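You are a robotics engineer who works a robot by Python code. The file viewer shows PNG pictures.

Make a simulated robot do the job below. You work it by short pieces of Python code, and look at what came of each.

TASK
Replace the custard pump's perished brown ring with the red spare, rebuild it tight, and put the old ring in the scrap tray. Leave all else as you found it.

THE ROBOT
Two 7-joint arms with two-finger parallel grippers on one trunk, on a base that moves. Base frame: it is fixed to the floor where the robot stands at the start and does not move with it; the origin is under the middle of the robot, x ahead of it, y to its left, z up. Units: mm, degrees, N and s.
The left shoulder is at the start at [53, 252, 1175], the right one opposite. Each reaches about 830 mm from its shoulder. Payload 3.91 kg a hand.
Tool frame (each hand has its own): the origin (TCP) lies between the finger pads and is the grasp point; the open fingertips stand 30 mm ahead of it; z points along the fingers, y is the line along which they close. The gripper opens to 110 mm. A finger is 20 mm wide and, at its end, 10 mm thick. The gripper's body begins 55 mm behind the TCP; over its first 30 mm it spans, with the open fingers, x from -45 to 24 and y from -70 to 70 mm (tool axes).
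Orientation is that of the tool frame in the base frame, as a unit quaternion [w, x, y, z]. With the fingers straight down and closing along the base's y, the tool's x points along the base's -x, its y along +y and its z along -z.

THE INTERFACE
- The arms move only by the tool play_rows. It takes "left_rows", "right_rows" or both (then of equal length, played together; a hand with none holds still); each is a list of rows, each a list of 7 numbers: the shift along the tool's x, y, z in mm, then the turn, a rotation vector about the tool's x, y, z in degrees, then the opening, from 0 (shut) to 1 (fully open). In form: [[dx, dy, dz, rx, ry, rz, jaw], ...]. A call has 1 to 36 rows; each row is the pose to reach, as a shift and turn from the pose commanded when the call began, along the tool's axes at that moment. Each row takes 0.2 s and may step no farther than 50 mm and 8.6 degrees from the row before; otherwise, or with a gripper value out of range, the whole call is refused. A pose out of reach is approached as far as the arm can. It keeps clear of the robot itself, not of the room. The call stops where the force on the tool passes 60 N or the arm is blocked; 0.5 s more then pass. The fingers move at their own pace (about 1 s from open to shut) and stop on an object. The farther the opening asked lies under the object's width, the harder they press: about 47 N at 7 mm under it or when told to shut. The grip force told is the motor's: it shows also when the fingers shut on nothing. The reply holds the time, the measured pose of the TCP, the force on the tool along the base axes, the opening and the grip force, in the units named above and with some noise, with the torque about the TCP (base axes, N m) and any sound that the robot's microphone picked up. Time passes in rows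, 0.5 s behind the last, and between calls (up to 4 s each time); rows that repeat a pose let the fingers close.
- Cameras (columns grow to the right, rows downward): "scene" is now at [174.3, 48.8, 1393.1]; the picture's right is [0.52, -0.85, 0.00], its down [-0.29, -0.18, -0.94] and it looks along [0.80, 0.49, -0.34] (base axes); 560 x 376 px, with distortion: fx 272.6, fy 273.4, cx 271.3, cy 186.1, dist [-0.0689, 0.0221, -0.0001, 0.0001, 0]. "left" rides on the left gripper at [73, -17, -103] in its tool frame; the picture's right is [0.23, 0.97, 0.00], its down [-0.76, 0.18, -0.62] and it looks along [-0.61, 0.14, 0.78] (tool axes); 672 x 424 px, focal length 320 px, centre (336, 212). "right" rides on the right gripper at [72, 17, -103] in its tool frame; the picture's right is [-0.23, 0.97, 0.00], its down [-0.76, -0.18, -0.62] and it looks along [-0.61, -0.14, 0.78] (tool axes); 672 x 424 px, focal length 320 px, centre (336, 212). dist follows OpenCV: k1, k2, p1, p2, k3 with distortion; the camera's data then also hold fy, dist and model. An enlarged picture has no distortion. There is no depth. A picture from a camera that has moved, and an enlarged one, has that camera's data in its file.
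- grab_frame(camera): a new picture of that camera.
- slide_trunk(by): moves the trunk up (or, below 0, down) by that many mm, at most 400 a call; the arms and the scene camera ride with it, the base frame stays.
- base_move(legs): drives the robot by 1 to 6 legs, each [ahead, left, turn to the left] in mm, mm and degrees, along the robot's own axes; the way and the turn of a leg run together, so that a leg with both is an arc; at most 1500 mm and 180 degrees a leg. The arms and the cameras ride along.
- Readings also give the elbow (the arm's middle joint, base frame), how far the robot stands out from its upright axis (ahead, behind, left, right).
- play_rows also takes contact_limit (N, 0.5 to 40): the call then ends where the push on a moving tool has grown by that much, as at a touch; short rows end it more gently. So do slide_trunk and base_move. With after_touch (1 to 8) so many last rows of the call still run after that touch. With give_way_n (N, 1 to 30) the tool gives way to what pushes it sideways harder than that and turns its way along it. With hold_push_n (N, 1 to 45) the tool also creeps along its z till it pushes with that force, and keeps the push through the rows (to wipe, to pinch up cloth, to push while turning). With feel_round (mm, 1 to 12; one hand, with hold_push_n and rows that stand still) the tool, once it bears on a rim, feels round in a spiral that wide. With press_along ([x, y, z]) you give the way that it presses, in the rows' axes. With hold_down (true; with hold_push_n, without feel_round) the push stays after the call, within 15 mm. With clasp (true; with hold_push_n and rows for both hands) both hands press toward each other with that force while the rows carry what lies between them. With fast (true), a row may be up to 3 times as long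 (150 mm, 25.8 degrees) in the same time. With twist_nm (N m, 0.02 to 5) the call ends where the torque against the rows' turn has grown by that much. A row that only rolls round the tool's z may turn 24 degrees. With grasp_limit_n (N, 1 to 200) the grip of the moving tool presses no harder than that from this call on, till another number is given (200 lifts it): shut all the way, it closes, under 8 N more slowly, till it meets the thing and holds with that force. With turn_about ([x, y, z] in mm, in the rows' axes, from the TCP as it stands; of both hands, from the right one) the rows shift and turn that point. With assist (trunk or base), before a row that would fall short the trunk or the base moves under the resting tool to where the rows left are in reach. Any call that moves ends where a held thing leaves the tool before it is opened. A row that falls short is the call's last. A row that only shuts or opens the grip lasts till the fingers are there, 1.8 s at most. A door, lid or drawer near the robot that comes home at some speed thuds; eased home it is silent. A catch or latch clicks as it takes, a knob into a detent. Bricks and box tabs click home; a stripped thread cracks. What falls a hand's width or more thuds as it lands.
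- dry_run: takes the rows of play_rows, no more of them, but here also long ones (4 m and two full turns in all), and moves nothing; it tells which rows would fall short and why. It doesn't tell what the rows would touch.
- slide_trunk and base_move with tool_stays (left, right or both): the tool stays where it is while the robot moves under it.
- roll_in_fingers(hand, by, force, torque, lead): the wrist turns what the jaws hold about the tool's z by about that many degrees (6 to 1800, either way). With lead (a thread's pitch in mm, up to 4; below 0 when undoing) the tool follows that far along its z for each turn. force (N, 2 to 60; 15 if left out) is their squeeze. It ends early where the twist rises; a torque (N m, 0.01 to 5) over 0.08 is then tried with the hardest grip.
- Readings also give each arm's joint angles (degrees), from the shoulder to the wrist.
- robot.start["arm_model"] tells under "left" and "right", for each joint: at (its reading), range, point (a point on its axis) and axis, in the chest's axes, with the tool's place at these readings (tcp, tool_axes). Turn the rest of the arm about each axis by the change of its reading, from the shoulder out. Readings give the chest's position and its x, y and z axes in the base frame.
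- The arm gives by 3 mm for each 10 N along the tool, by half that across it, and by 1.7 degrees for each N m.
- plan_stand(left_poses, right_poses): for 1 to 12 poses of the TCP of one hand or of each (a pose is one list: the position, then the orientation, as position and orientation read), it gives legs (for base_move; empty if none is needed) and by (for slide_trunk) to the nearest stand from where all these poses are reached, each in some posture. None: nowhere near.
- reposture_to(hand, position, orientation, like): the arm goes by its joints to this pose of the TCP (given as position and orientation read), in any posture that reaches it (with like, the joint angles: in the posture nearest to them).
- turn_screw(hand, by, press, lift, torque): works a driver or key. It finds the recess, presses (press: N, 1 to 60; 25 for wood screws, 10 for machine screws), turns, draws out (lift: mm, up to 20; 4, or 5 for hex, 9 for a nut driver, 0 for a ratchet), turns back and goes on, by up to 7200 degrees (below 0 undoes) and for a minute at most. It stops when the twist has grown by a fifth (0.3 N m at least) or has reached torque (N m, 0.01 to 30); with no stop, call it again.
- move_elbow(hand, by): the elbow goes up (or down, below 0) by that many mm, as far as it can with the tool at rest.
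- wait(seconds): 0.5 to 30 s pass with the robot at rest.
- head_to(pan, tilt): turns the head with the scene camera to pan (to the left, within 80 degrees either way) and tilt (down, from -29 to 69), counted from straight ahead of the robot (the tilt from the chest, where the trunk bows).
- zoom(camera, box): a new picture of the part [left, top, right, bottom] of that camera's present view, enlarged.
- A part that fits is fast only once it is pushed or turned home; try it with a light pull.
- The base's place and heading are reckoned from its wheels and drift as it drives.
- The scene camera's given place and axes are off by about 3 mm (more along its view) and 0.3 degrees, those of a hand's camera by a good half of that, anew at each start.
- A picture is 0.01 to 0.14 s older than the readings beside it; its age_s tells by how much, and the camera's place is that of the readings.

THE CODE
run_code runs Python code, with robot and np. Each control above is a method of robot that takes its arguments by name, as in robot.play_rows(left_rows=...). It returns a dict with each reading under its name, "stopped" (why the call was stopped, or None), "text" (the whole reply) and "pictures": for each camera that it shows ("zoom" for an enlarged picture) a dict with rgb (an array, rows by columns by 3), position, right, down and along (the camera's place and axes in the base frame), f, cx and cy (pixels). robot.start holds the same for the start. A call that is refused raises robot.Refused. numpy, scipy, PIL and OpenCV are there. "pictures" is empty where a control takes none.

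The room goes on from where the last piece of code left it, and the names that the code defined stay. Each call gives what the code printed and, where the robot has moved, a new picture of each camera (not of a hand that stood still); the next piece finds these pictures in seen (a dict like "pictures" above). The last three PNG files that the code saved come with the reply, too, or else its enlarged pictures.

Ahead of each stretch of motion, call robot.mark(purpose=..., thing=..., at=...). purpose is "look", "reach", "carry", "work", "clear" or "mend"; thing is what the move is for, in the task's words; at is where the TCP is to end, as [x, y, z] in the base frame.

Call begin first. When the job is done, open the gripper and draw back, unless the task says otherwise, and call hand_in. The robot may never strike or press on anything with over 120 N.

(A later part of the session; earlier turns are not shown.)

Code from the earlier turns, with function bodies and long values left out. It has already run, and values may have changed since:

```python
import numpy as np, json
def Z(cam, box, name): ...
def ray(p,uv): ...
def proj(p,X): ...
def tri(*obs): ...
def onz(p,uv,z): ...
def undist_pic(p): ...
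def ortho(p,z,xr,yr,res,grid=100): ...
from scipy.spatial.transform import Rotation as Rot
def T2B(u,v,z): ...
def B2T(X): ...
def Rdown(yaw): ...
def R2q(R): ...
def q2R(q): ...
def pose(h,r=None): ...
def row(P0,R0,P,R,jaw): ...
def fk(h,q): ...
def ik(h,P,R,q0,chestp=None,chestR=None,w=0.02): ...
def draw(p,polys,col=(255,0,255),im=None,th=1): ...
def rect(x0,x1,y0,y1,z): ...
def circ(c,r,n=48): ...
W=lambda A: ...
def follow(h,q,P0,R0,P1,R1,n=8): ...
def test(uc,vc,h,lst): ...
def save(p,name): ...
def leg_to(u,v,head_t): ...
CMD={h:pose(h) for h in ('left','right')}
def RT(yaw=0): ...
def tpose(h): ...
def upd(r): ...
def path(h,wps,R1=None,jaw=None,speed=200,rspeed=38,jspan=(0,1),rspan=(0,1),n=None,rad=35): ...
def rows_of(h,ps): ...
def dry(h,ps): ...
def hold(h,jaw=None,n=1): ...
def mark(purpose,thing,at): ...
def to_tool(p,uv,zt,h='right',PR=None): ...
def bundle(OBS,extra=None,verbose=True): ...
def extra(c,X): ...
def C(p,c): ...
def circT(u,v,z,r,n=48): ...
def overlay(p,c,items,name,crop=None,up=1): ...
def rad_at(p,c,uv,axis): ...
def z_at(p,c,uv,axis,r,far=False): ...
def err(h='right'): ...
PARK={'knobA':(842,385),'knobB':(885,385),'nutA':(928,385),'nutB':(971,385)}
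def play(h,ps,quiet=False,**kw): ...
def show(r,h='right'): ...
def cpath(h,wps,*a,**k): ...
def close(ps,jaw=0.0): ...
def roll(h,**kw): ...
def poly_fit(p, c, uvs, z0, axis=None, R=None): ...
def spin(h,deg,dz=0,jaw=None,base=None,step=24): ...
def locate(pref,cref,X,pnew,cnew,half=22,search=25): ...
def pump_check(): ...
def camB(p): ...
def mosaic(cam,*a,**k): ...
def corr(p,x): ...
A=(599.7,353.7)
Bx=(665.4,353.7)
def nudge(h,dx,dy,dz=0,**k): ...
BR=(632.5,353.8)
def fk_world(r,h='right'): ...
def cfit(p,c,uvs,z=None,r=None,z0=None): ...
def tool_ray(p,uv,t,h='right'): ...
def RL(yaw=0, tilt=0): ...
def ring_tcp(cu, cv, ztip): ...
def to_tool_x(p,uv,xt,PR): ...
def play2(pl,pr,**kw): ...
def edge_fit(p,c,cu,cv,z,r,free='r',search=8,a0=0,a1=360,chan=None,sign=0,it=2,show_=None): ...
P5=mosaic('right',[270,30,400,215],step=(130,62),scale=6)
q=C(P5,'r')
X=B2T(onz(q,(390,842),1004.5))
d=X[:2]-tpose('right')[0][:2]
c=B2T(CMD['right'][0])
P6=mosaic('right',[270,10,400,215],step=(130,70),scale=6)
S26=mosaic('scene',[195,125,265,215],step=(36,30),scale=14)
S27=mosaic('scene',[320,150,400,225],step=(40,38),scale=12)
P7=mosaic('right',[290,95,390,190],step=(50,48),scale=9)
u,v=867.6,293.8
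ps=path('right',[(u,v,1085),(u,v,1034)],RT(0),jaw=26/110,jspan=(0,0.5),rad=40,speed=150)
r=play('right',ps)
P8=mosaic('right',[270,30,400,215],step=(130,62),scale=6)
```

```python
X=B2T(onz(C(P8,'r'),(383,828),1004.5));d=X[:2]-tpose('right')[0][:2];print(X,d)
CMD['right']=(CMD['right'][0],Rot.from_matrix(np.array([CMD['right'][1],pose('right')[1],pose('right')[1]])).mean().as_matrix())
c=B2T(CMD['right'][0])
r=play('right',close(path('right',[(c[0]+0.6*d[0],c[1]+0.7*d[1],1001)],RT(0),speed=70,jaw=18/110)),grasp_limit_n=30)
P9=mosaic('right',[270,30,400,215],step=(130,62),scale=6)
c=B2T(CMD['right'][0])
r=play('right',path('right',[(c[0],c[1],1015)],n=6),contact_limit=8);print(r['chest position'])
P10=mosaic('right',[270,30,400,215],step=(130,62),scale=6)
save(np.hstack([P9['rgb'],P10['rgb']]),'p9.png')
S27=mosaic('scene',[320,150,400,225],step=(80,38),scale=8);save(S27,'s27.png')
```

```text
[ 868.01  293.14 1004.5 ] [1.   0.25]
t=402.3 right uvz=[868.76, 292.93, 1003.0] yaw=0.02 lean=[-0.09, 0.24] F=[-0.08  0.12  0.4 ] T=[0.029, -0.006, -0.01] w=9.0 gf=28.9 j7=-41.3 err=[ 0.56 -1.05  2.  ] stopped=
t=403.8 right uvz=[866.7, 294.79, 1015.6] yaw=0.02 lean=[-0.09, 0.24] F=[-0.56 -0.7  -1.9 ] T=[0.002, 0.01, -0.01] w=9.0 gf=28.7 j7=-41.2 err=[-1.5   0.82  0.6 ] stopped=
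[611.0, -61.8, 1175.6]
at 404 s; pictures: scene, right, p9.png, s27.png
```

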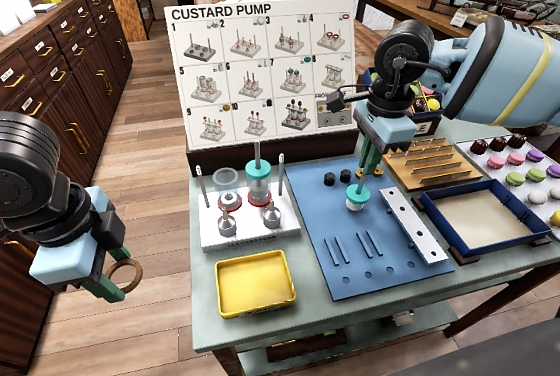

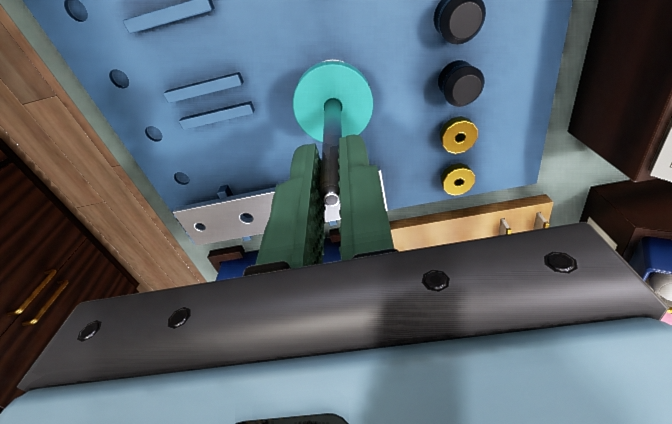

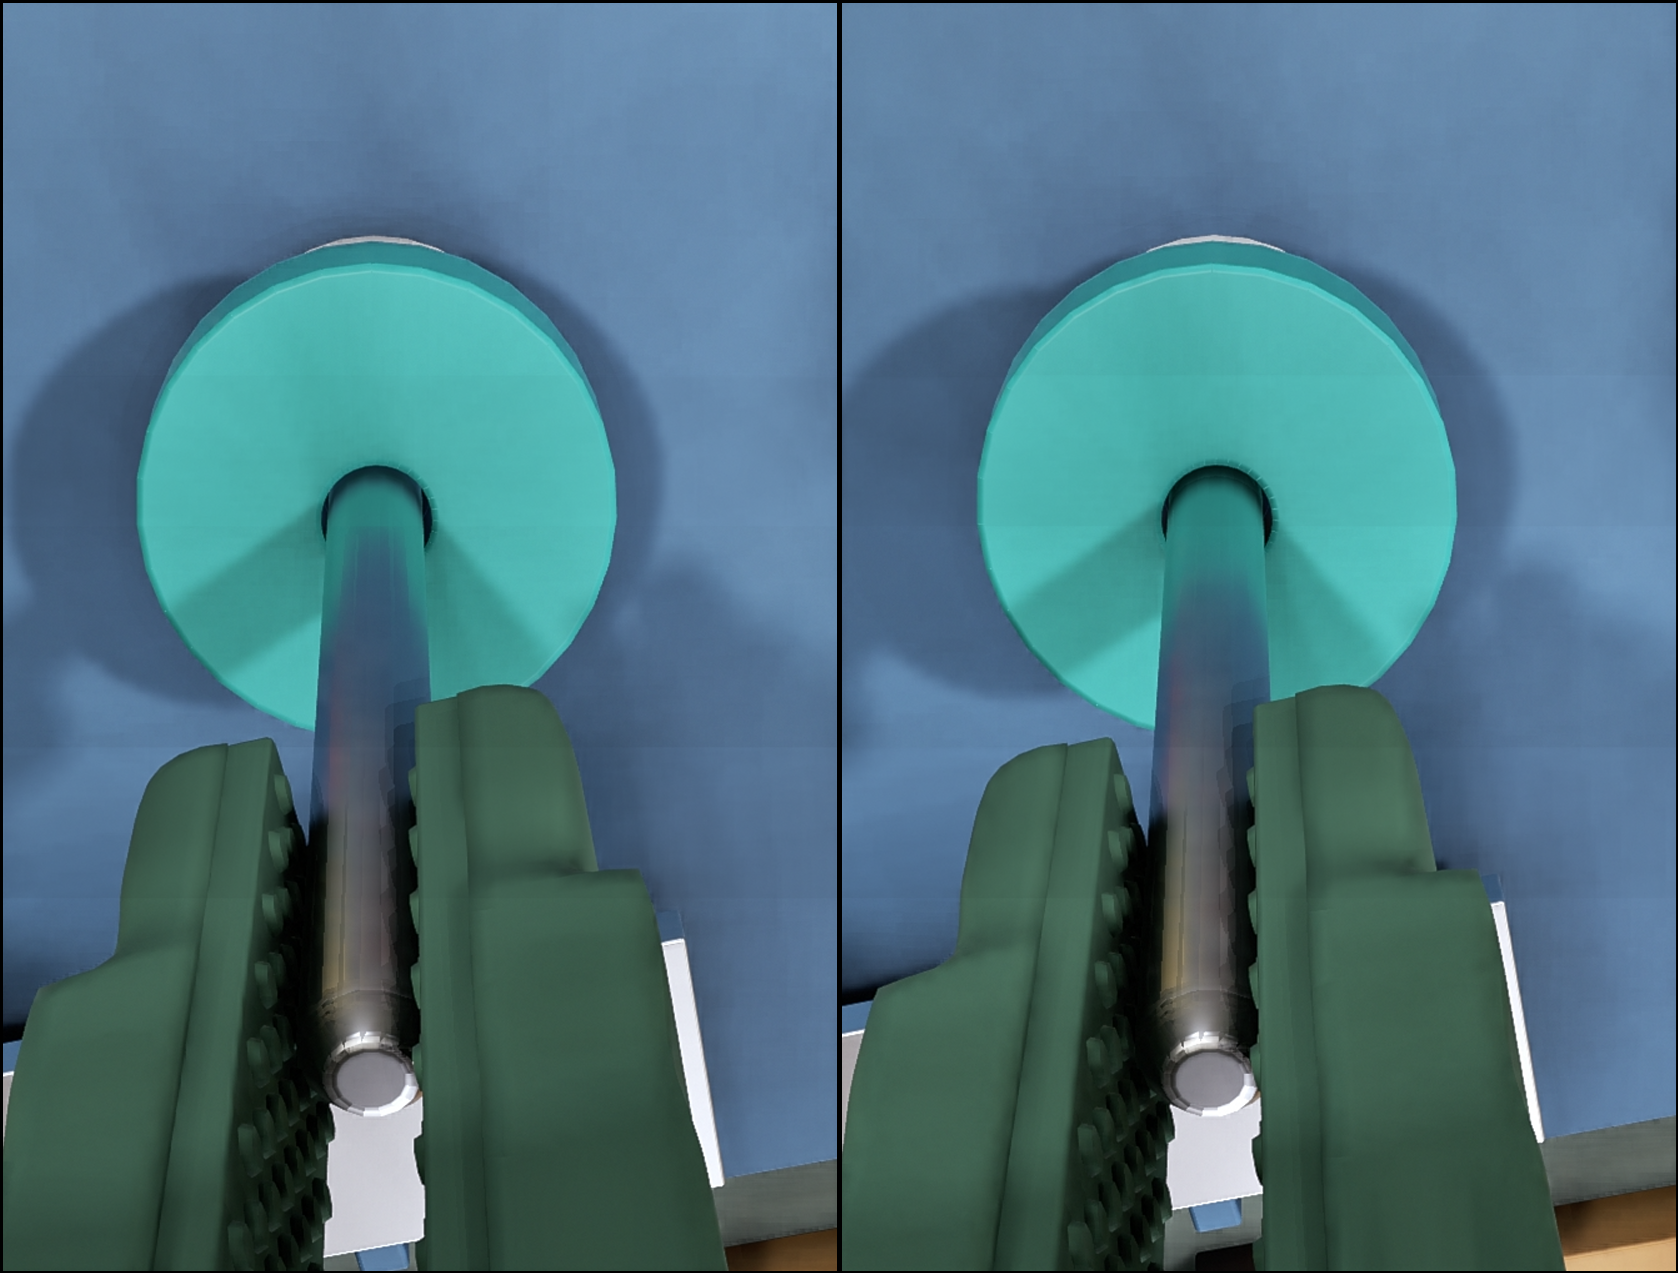

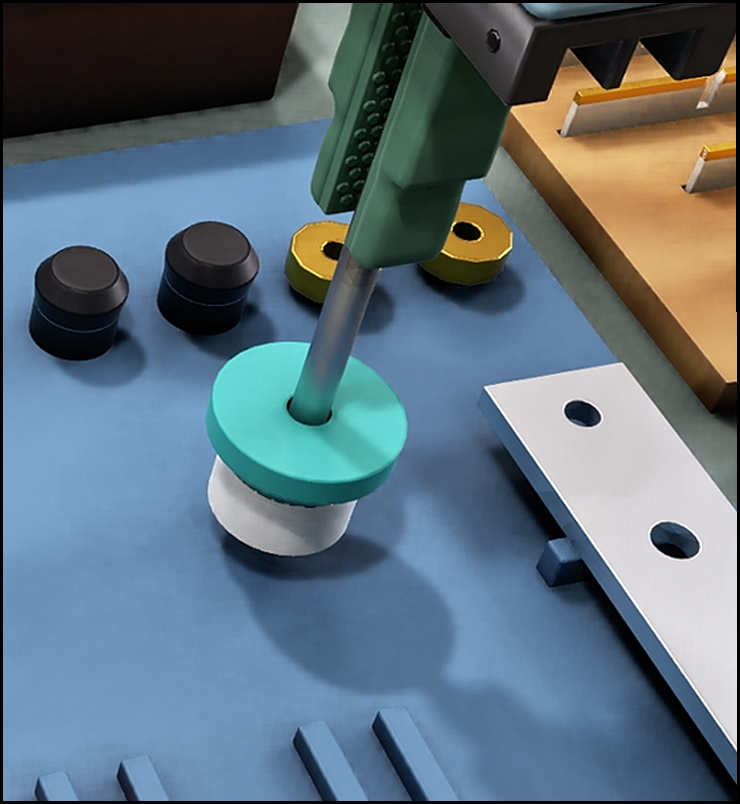

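```python
c=B2T(CMD['right'][0])
mark('carry','left piston with its cap',(599.3,353.5,1043))
ps=path('right',[(c[0],c[1],1124),(630,290,1132),(601,343,1132),(599.3,353.5,1121),(599.3,353.5,1110)],RT(0),rad=60,speed=140)
r=play('right',ps)
P6=mosaic('right',[270,10,400,215],step=(130,70),scale=6);save(P6,'p6.png')
S26=mosaic('scene',[195,125,265,215],step=(36,30),scale=14);save(S26,'s26.png')
```

```text
t=408.5 right uvz=[599.1, 355.19, 1108.7] yaw=0.02 lean=[-0.1, 0.13] F=[ 0.2  -0.04 -1.  ] T=[0.03, 0.045, -0.01] w=9.0 gf=28.3 j7=-33.3 err=[-0.2   1.69 -1.3 ] stopped=
at 408 s; pictures: scene, right, p6.png, s26.png
```

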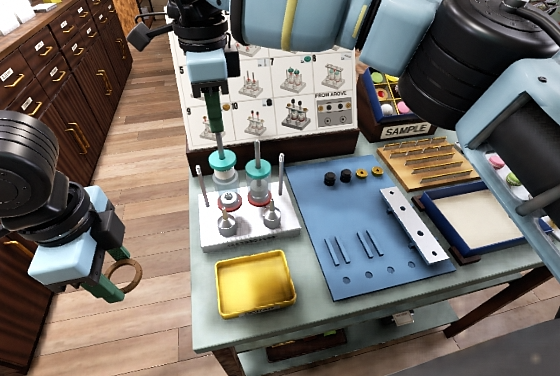

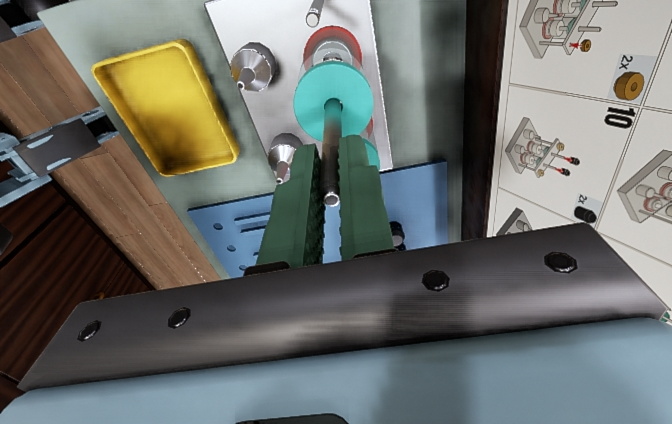

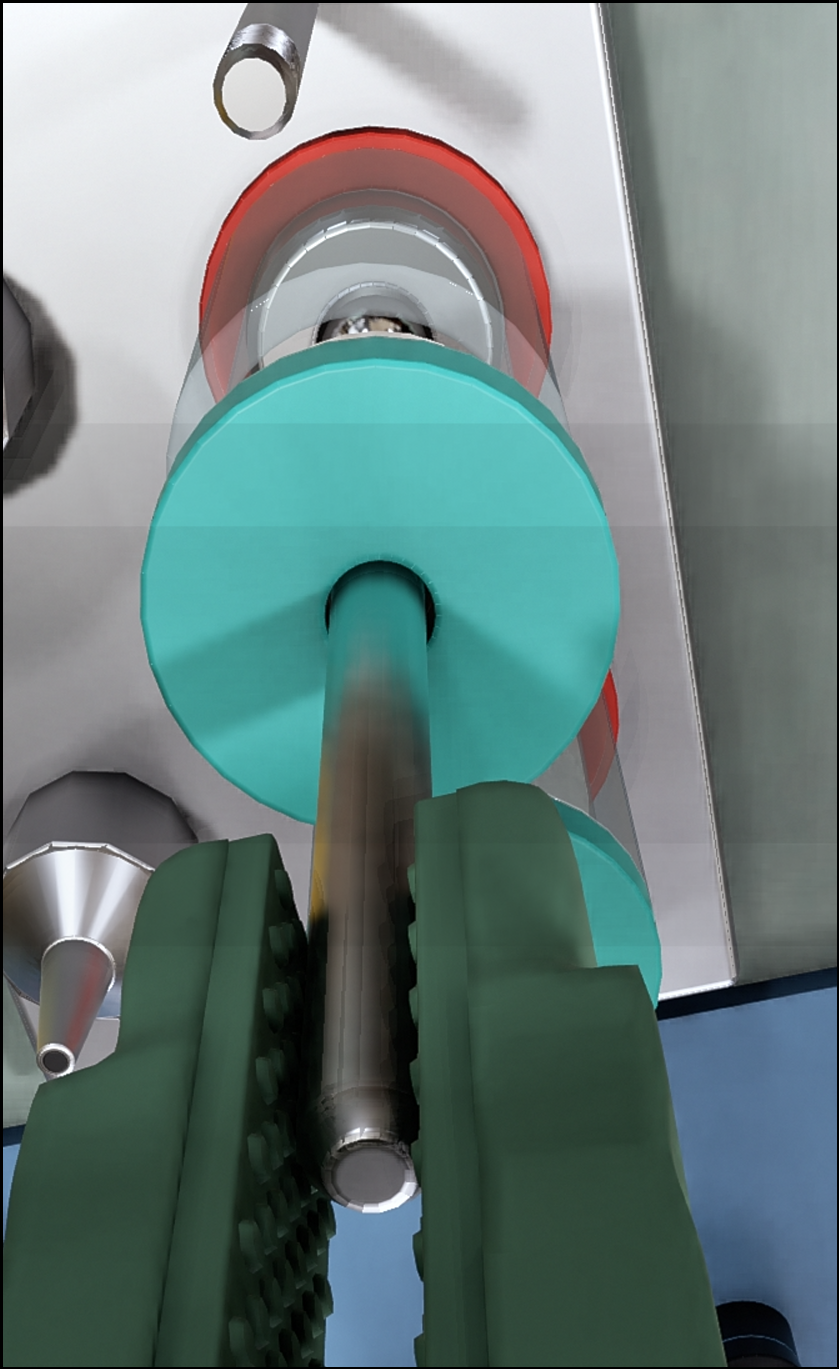

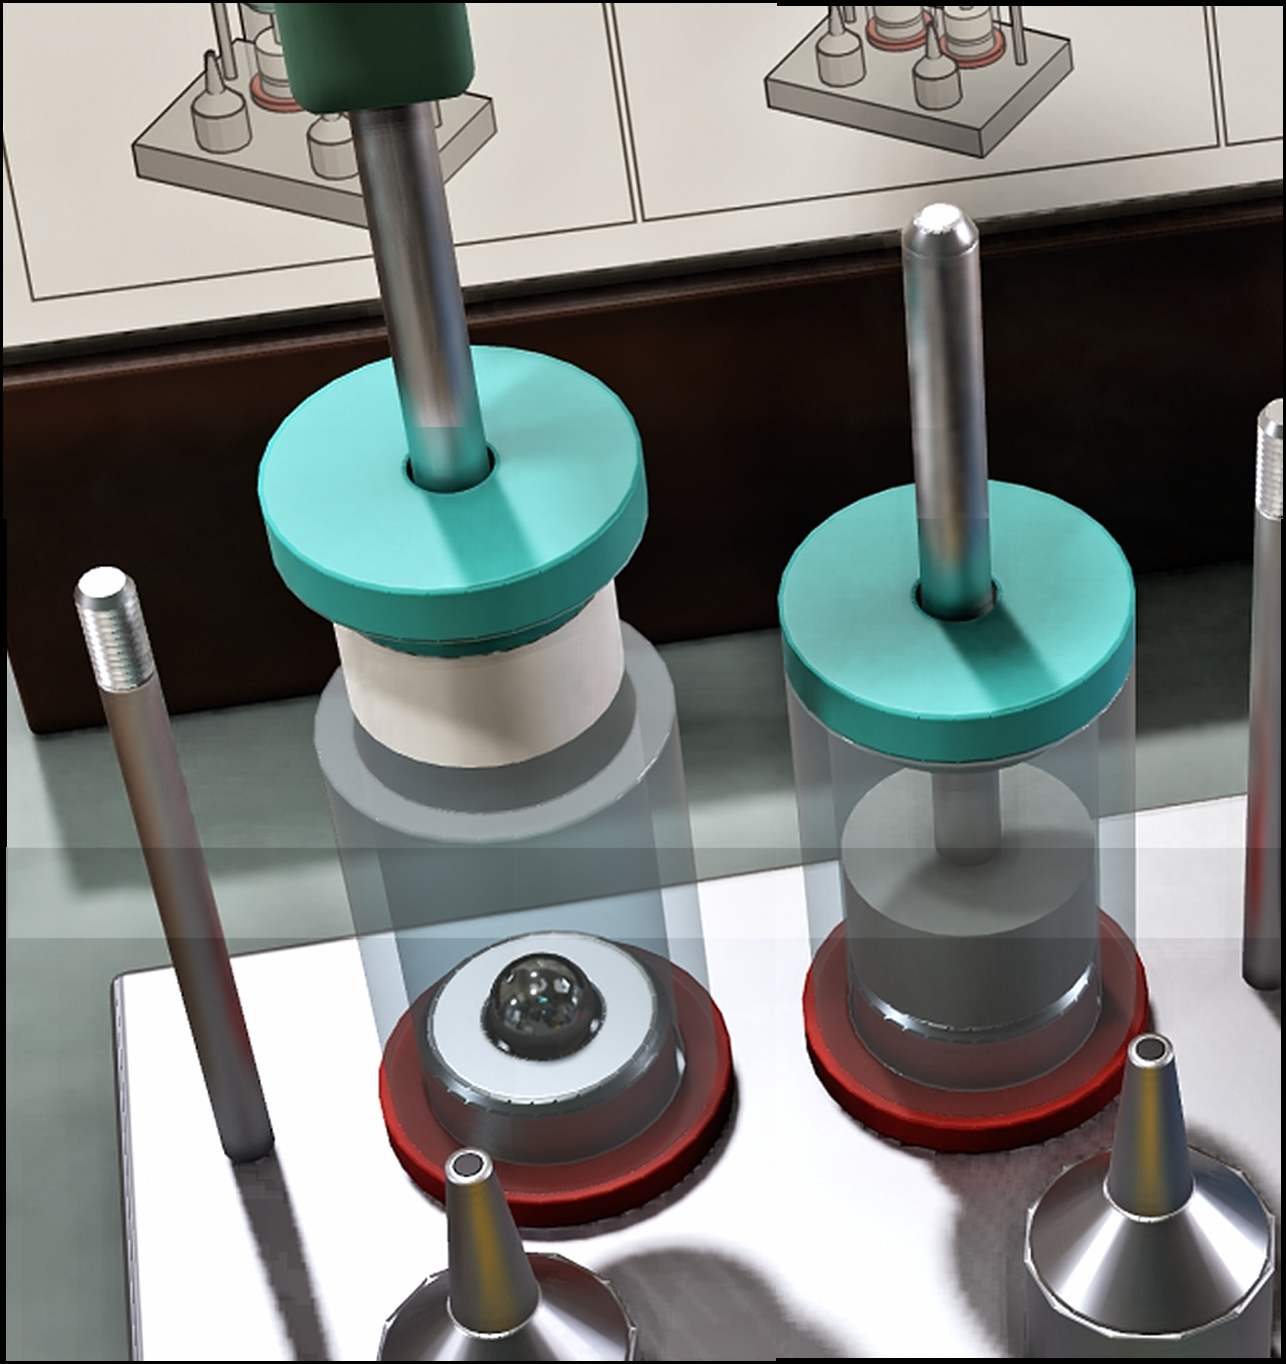

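```python
rim=edge_fit(S26,'s',599.5,353,972,24.8,free='r',search=14,a0=180,a1=360,it=3);print('scene rim',rim)
for z in (977,978,979,980):
    print('scene piston foot',z,cfit(S26,'s',[(355,722),(400,751),(480,767),(560,750),(600,722),(623,675)],z=z))
print('scene piston foot (auto)',edge_fit(S26,'s',599.5,353,978.5,18.9,free='r',search=14,a0=185,a1=355,it=3))
print('scene cap',edge_fit(S26,'s',599.5,353,1016,24.6,free='r',search=14,a0=0,a1=180,it=3))
zt=tpose('right')[0][2]
cap=edge_fit(P6,'r',599,355,1016,24.8,free='z',search=14,a0=60,a1=300,it=3);print('hand cap',cap)
print('hand barrel rim',cfit(P6,'r',[(168,465),(200,350),(260,292),(370,263),(470,285),(545,365),(570,430)],z=972))
print('hand ring',edge_fit(P6,'r',599,354,897,26.9,free='r',search=10,a0=90,a1=270))
print('rod top',B2T(onz(C(P6,'r'),(370,1176),zt+2.5)),'rod at cap',B2T(onz(C(P6,'r'),(378,612),cap[2])))
print('head edge',cfit(P6,'r',[(315,348),(345,338),(380,333),(415,336),(445,346)],z=978,r=18.9))
```

```text
scene rim [599.66 353.44 972.    24.78   0.06  45.  ]
scene piston foot 977 [599.56 357.17 977.    19.29   0.34]
scene piston foot 978 [599.56 356.07 978.    19.24   0.34]
scene piston foot 979 [599.55 354.96 979.    19.19   0.34]
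scene piston foot 980 [599.54 353.86 980.    19.13   0.34]
scene piston foot (auto) [599.36 355.48 978.5   18.93   0.03  43.  ]
scene cap [ 599.15  355.16 1016.     24.85    0.07   42.  ]
hand cap [ 598.69  355.67 1015.14   24.8     0.04   59.  ]
hand barrel rim [598.33 354.56 972.    24.58   0.18]
hand ring [598.13 354.91 897.    26.44   0.05  45.  ]
rod top [ 599.69  354.93 1111.2 ] rod at cap [ 598.36  355.59 1015.14]
head edge [599.25 355.92 978.    18.9    0.03]
at 408 s; pictures: none, as the robot has not moved
```

```python
c=B2T(CMD['right'][0])
r=play('right',path('right',[(c[0],c[1]-1.3,c[2]-2.5),(c[0],c[1]-1.3,1038)],n=21,rad=1),contact_limit=5)
P11=mosaic('right',[270,30,400,215],step=(130,62),scale=6);save(P11,'p11.png')
S28=mosaic('scene',[195,125,265,215],step=(36,30),scale=14);save(S28,'s28.png')
```

```text
t=413.0 right uvz=[598.74, 353.02, 1043.5] yaw=0.02 lean=[-0.1, 0.13] F=[-0.11  0.94  0.4 ] T=[0.031, -0.047, -0.03] w=9.0 gf=28.7 j7=-30.6 err=[-0.56  0.82  0.  ] stopped=stopped in row 20 (right hand): the force on the tool changed by as much as was asked; the
at 413 s; pictures: scene, right, p11.png, s28.png
```

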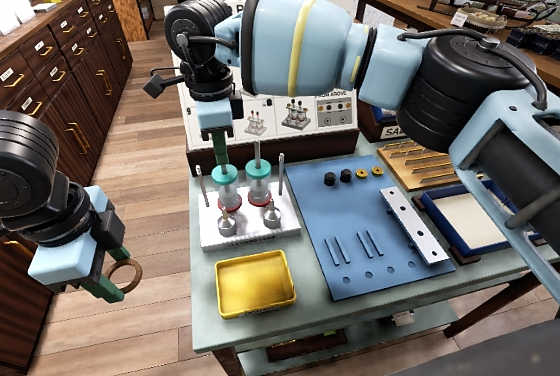

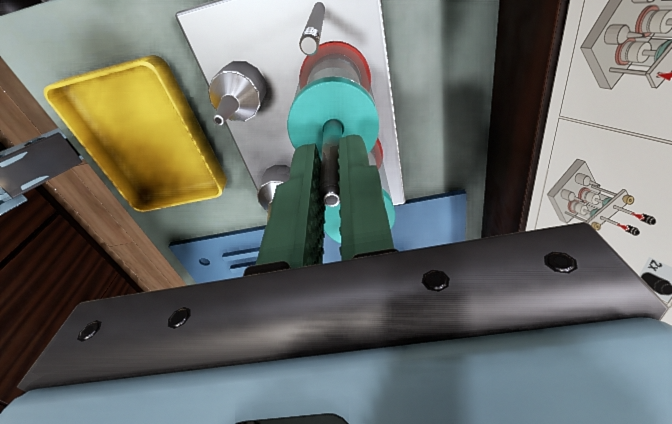

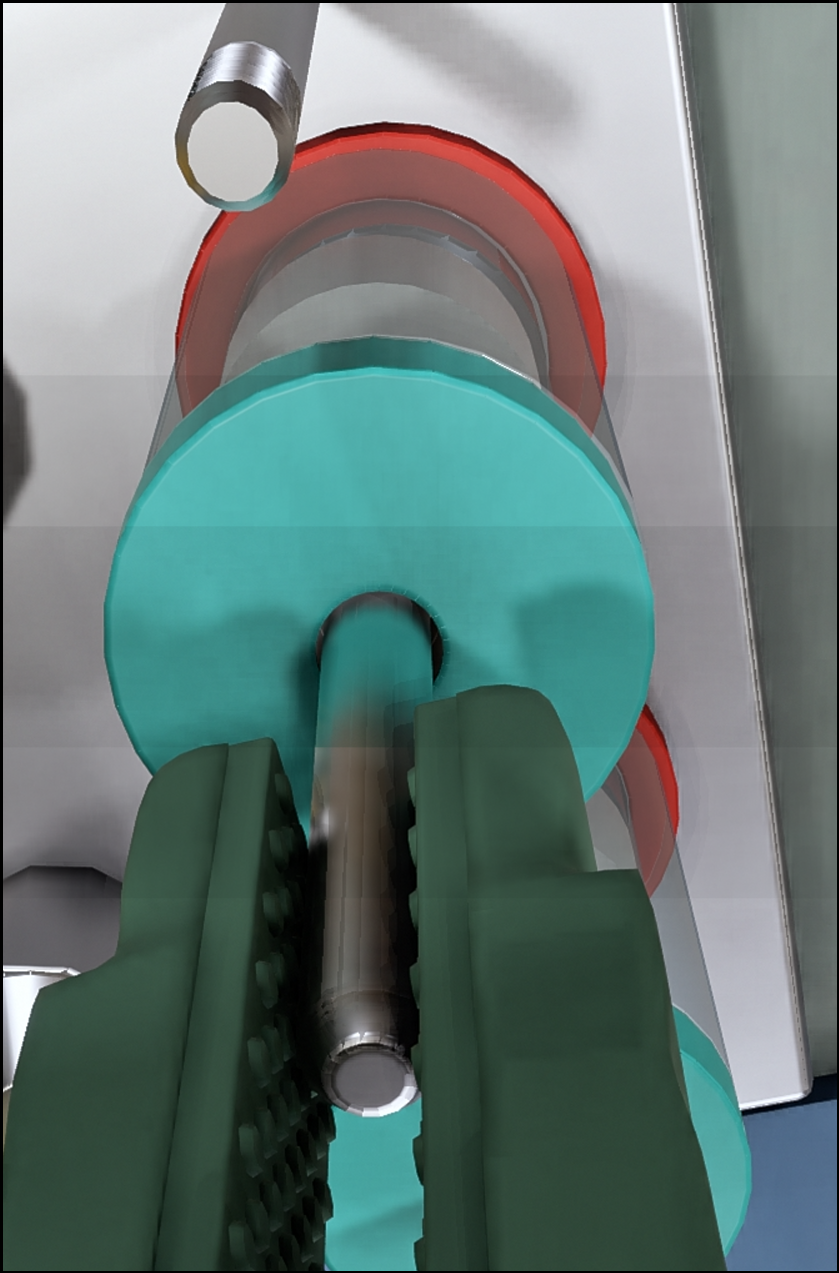

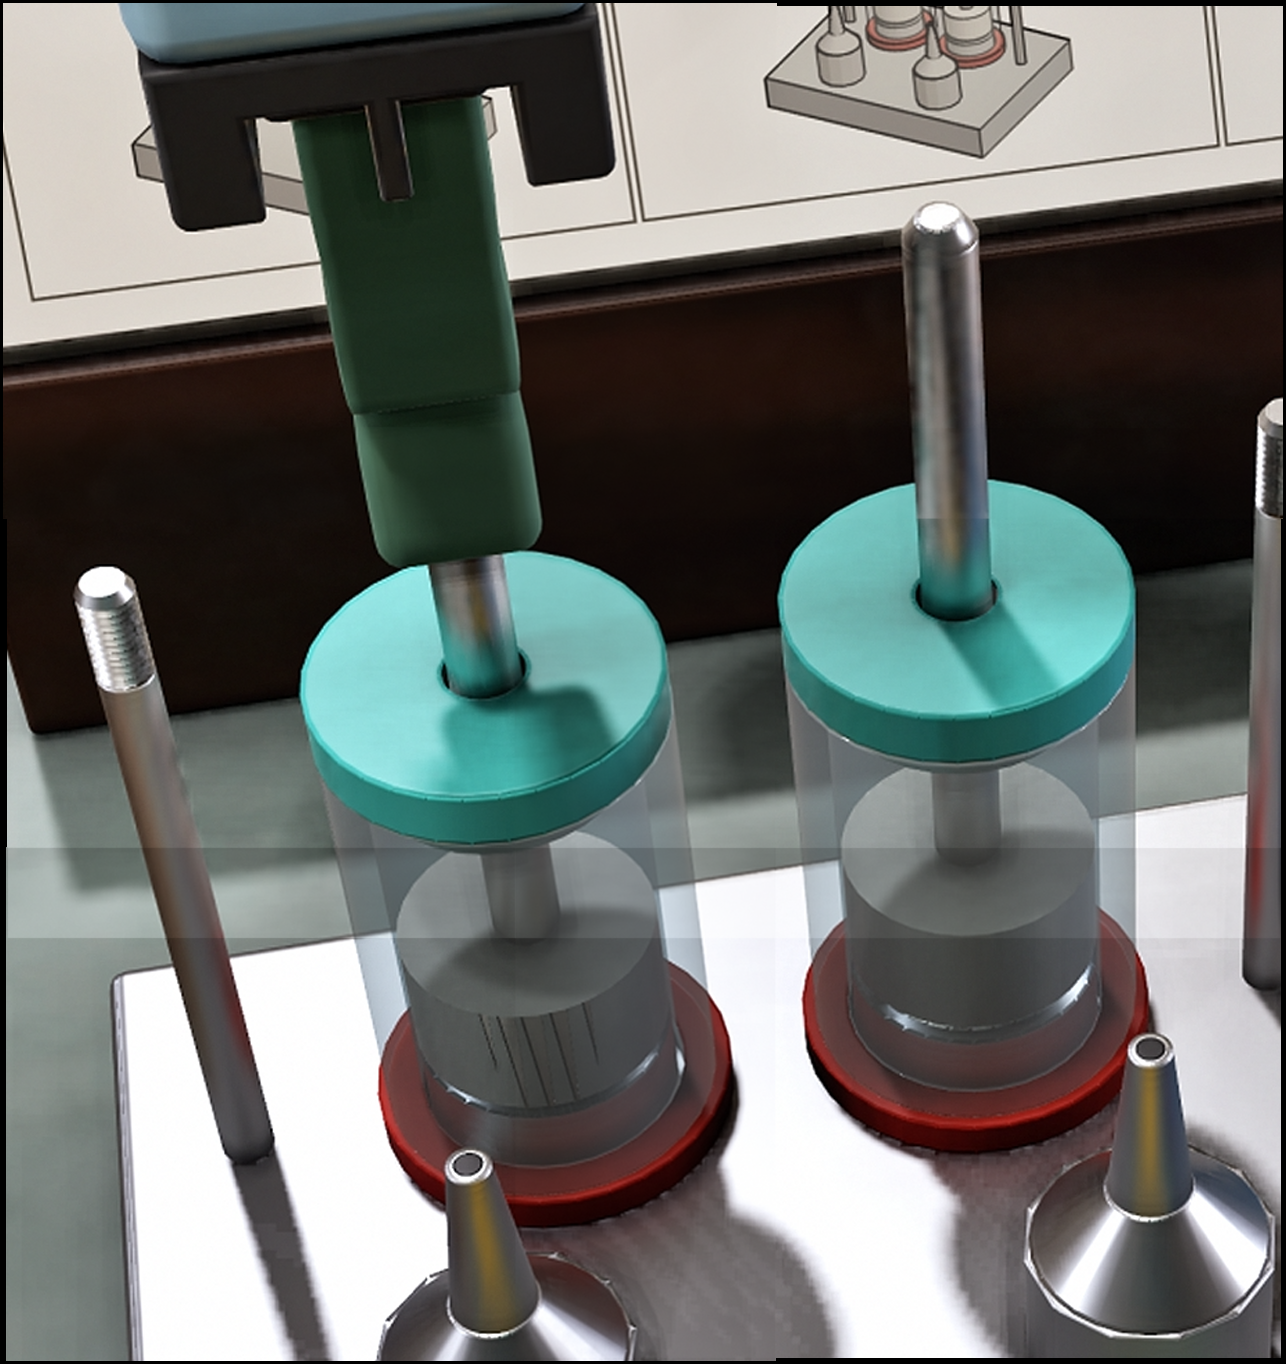

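```python
mark('clear','left piston with its cap',(599,353,1095))
r=play('right',hold('right',24/110))
u,v=PARK['bridge']
mark('reach','bridge plate',(u,v,908))
c=B2T(CMD['right'][0])
ps=path('right',[(c[0],c[1],1100),(760,290,1098),(u,v,1020),(u,v,932)],RT(90),jaw=56/110,jspan=(0.3,0.7),rspan=(0.2,0.85),rad=45,speed=220)
print(len(ps),dry('right',ps))
r=play('right',ps)
B3=mosaic('right',[225,0,450,260],step=(115,88),scale=4);save(B3,'b3.png')
S29=mosaic('scene',[185,130,300,255],step=(58,42),scale=10);save(S29,'s29.png')
```

```text
t=413.6 right uvz=[598.63, 352.94, 1043.4] yaw=0.02 lean=[-0.1, 0.13] F=[ 0.76 -0.26  0.  ] T=[0.008, 0.039, 0.0] w=24.2 gf=0.0 j7=-30.6 err=[-0.67  0.74 -0.1 ] stopped=
    left_mean force : [-0.1, 0.04, -0.13]
    right_mean force : [0.13, -0.26, -0.16]
23 every row is in reach
t=418.4 right uvz=[959.97, 223.41, 931.4] yaw=89.81 lean=[0.0, 0.0] F=[0.53 0.6  0.5 ] T=[-0.015, 0.024, -0.01] w=55.1 gf=0.0 j7=-138.2 err=[-1.03  0.41 -0.6 ] stopped=
at 418 s; pictures: scene, right, b3.png, s29.png
```

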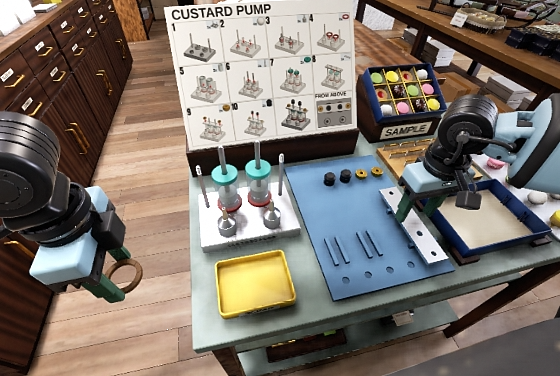

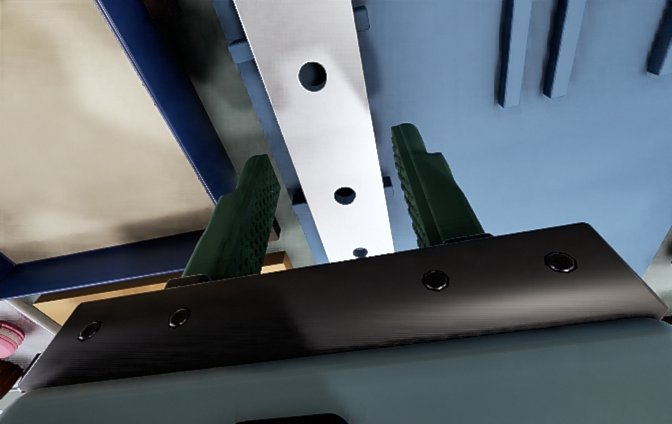

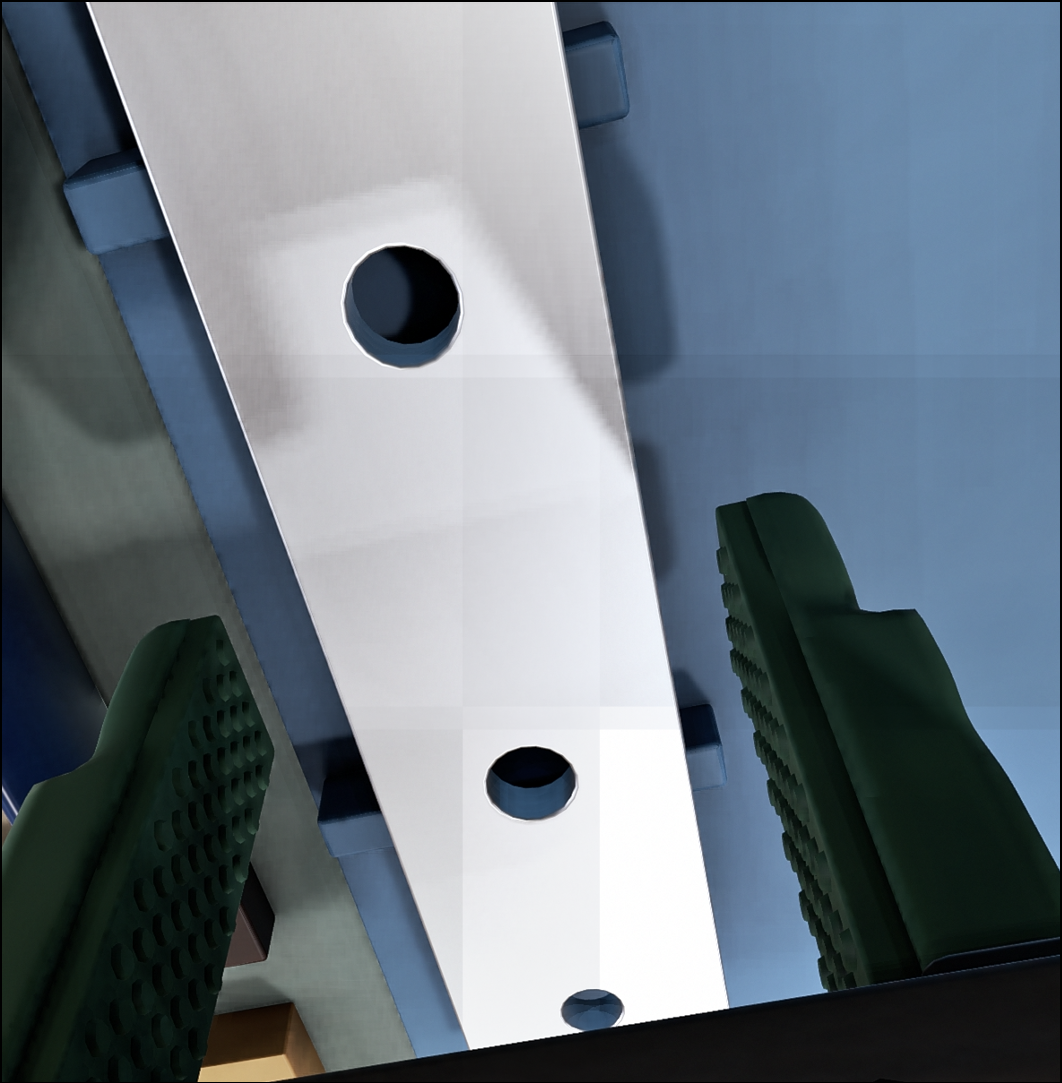

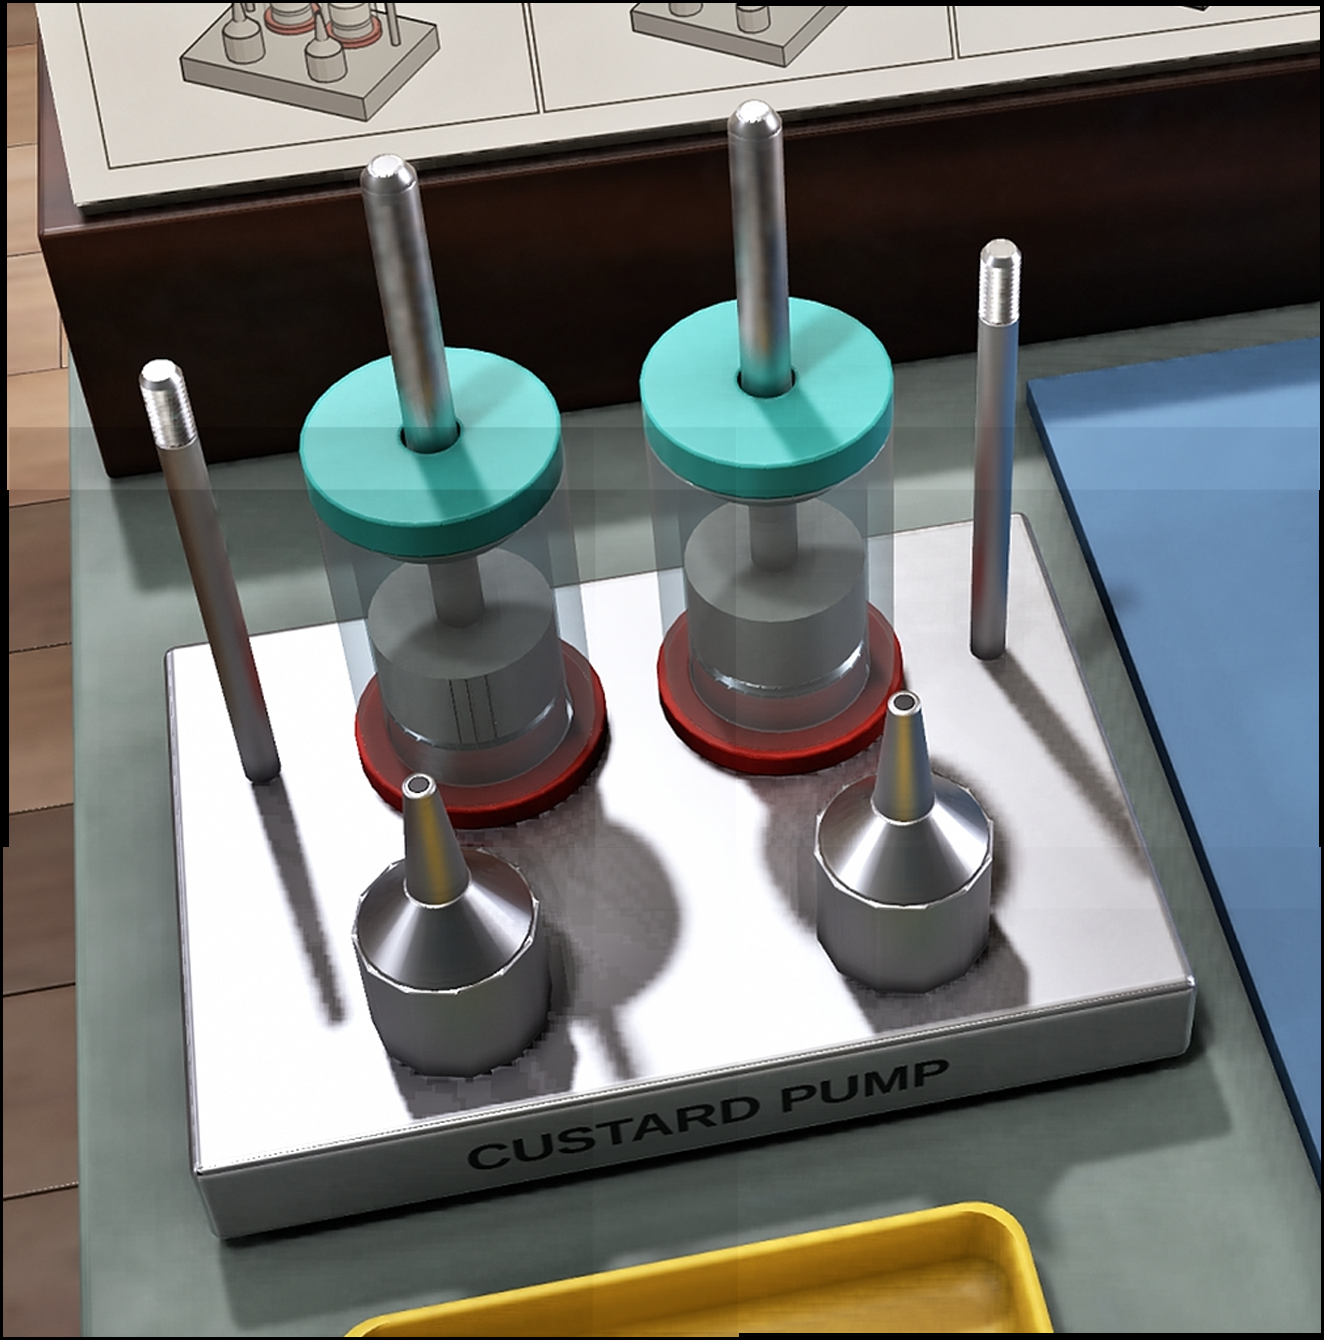

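```python
q=C(S29,'s');print('rods',B2T(onz(q,(386,165),1045.5)),B2T(onz(q,(754,111),1045.5)),'studs',B2T(onz(q,(160,371),1005.6)),B2T(onz(q,(1001,250),1005.6)))
print('caps',edge_fit(S29,'s',*A,980.5,24.7,free='r',a0=0,a1=180),edge_fit(S29,'s',*Bx,980.5,24.7,free='r',a0=0,a1=180))
q=C(B3,'r');h1=B2T(onz(q,(402,306),888));h2=B2T(onz(q,(532,784),888));print(h1,h2,np.linalg.norm(h1-h2),np.degrees(np.arctan2(*(h2-h1)[1::-1])))
d=(h1+h2)[:2]/2-tpose('right')[0][:2];print(d)
c=B2T(CMD['right'][0])
r=play('right',close(path('right',[(c[0]+0.7*d[0],c[1]+0.7*d[1],907.8)],speed=60,jaw=52/110)),grasp_limit_n=40)
mark('carry','bridge plate',(*BR,1009))
c=B2T(CMD['right'][0])
r=play('right',path('right',[(c[0],c[1],918)],n=3),contact_limit=10)
B4=mosaic('right',[225,0,450,260],step=(115,88),scale=4)
if not r['stopped'] and 40<r['right_grip_width']<47:
    ps=path('right',[(c[0],c[1],1030),(780,300,1100),(BR[0],BR[1],1100),(BR[0],BR[1],1081)],RT(0),rad=70,speed=190,rspan=(0.2,0.85))
    for P,R,j in ps: print(B2T(P),B2T(P+R@[96,0,27]),B2T(P+R@[-96,0,27]))
```

```text
rods [ 598.81  352.61 1045.5 ] [ 664.95  354.33 1045.5 ] studs [ 552.57  353.2  1005.6 ] [ 712.25  353.85 1005.6 ]
caps [599.34 353.74 980.5   24.92   0.03  42.  ] [665.69 355.12 980.5   24.99   0.04  41.  ]
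[960.64 189.77 888.  ] [960.59 255.91 888.  ] 66.14427738082291 90.04051850546111
[ 0.64 -0.57]
t=420.1 right uvz=[960.48, 222.9, 908.3] yaw=89.97 lean=[0.02, 0.16] F=[-0.04 -0.2   0.4 ] T=[0.049, 0.041, 0.02] w=43.3 gf=36.7 j7=-138.7 err=[-0.97  0.3   0.5 ] stopped=
t=421.1 right uvz=[960.75, 222.23, 917.8] yaw=89.97 lean=[0.02, 0.16] F=[ 0.47 -0.2  -1.1 ] T=[-0.033, -0.013, -0.03] w=43.2 gf=36.7 j7=-138.5 err=[-0.7  -0.37 -0.2 ] stopped=
[961.45 222.6  920.11] [961.45 126.6  893.11] [961.45 318.6  893.11]
[961.45 222.6  926.44] [961.45 126.6  899.44] [961.45 318.6  899.44]
[961.45 222.6  937.  ] [961.45 126.6  910.  ] [961.45 318.6  910.  ]
[961.45 222.6  951.77] [961.45 126.6  924.77] [961.45 318.6  924.77]
[961.04 222.78 970.76] [960.7  126.78 943.76] [961.38 318.78 943.76]
[957.18 224.42 993.55] [953.05 128.51 966.55] [961.31 320.33 966.55]
[ 946.38  229.03 1018.19] [934.26 133.8  991.19] [958.49 324.26 991.19]
[ 927.44  237.11 1038.58] [ 903.67  144.1  1011.58] [ 951.21  330.12 1011.58]
[ 903.8   247.19 1052.11] [ 868.06  158.09 1025.11] [ 939.55  336.29 1025.11]
[ 878.59  257.94 1061.97] [ 831.49  174.3  1034.97] [ 925.7   341.59 1034.97]
[ 853.34  268.72 1071.71] [ 795.69  191.96 1044.71] [ 910.99  345.48 1044.71]
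[ 827.99  279.48 1081.18] [ 760.78  210.93 1054.18] [ 895.2   348.03 1054.18]
[ 802.05  290.19 1088.96] [ 726.44  231.03 1061.96] [ 877.66  349.34 1061.96]
[ 775.53  300.78 1094.7 ] [ 692.83  252.04 1067.7 ] [ 858.24  349.52 1067.7 ]
[ 748.58  311.19 1098.34] [ 660.21  273.7  1071.34] [ 836.96  348.69 1071.34]
[ 721.34  321.38 1099.91] [ 628.82  295.78 1072.91] [ 813.87  346.98 1072.91]
[ 695.59  330.79 1099.98] [ 600.57  317.12 1072.98] [ 790.61  344.45 1072.98]
[ 673.79  338.74 1099.34] [ 577.92  333.68 1072.34] [ 769.65  343.8  1072.34]
[ 656.03  345.22 1097.52] [ 560.03  344.58 1070.52] [ 752.03  345.86 1070.52]
[ 642.5   350.15 1094.3 ] [ 546.5   350.15 1067.3 ] [ 738.5   350.15 1067.3 ]
[ 634.04  353.24 1089.05] [ 538.04  353.24 1062.05] [ 730.04  353.24 1062.05]
[ 632.5   353.8  1083.11] [ 536.5   353.8  1056.11] [ 728.5   353.8  1056.11]
[ 632.5  353.8 1081. ] [ 536.5  353.8 1054. ] [ 728.5  353.8 1054. ]
at 421 s; pictures: scene, right, 702_zoom.png, 703_zoom.png, 704_zoom.png
```

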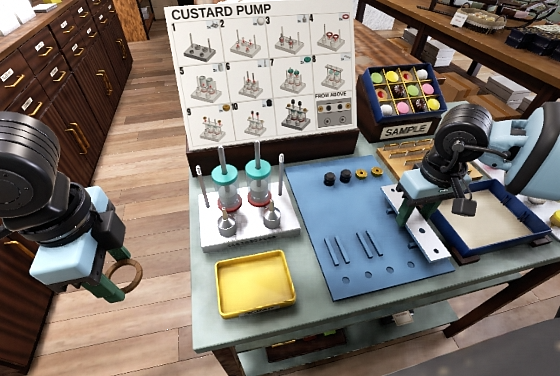

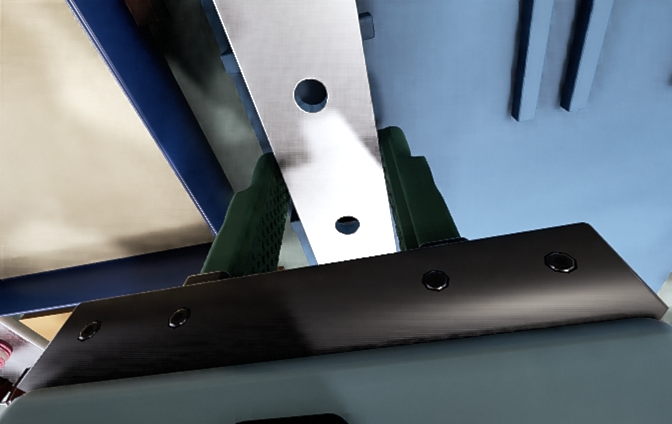

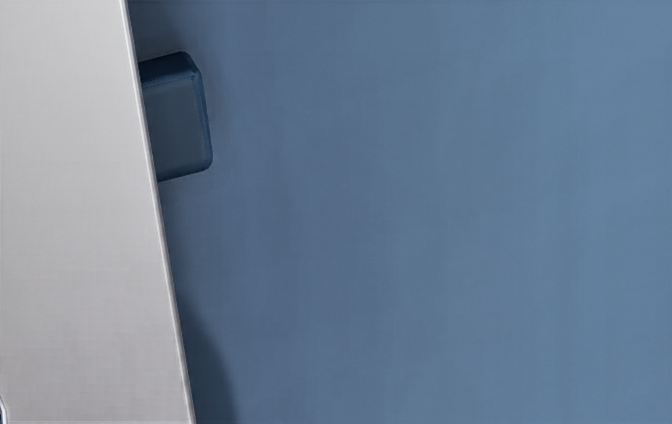

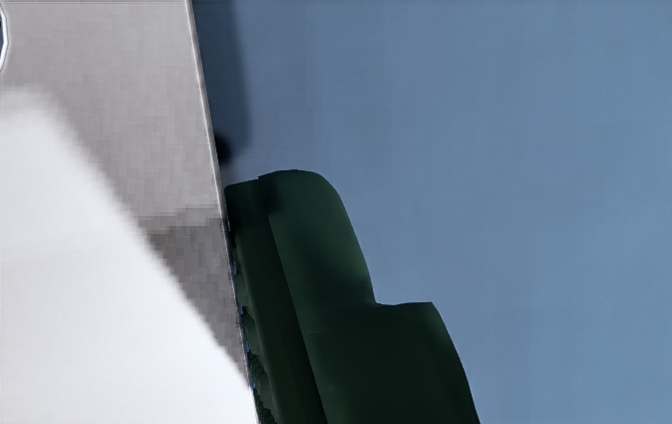

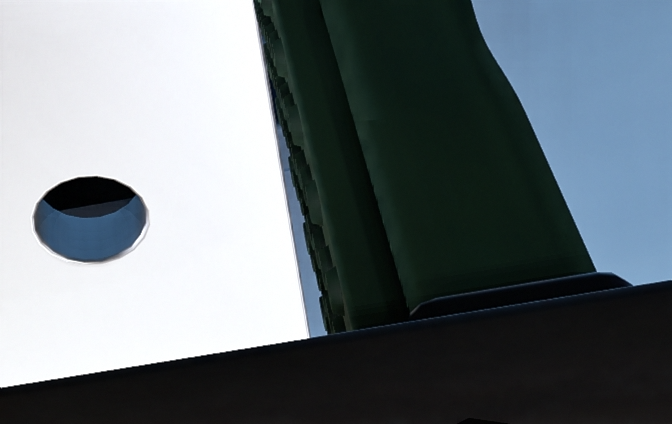

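```python
r=play('right',ps)
B5=mosaic('right',[225,0,450,260],step=(115,88),scale=4);save(B5,'b5.png')
S30=mosaic('scene',[175,105,300,215],step=(64,56),scale=9);save(S30,'s30.png')
```

```text
t=426.0 right uvz=[631.78, 354.19, 1080.0] yaw=0.26 lean=[0.35, 0.08] F=[ 0.51 -0.   -1.5 ] T=[-0.004, 0.031, -0.01] w=43.2 gf=36.7 j7=-32.5 err=[-0.72  0.39 -1.  ] stopped=
at 426 s; pictures: scene, right, b5.png, s30.png
```

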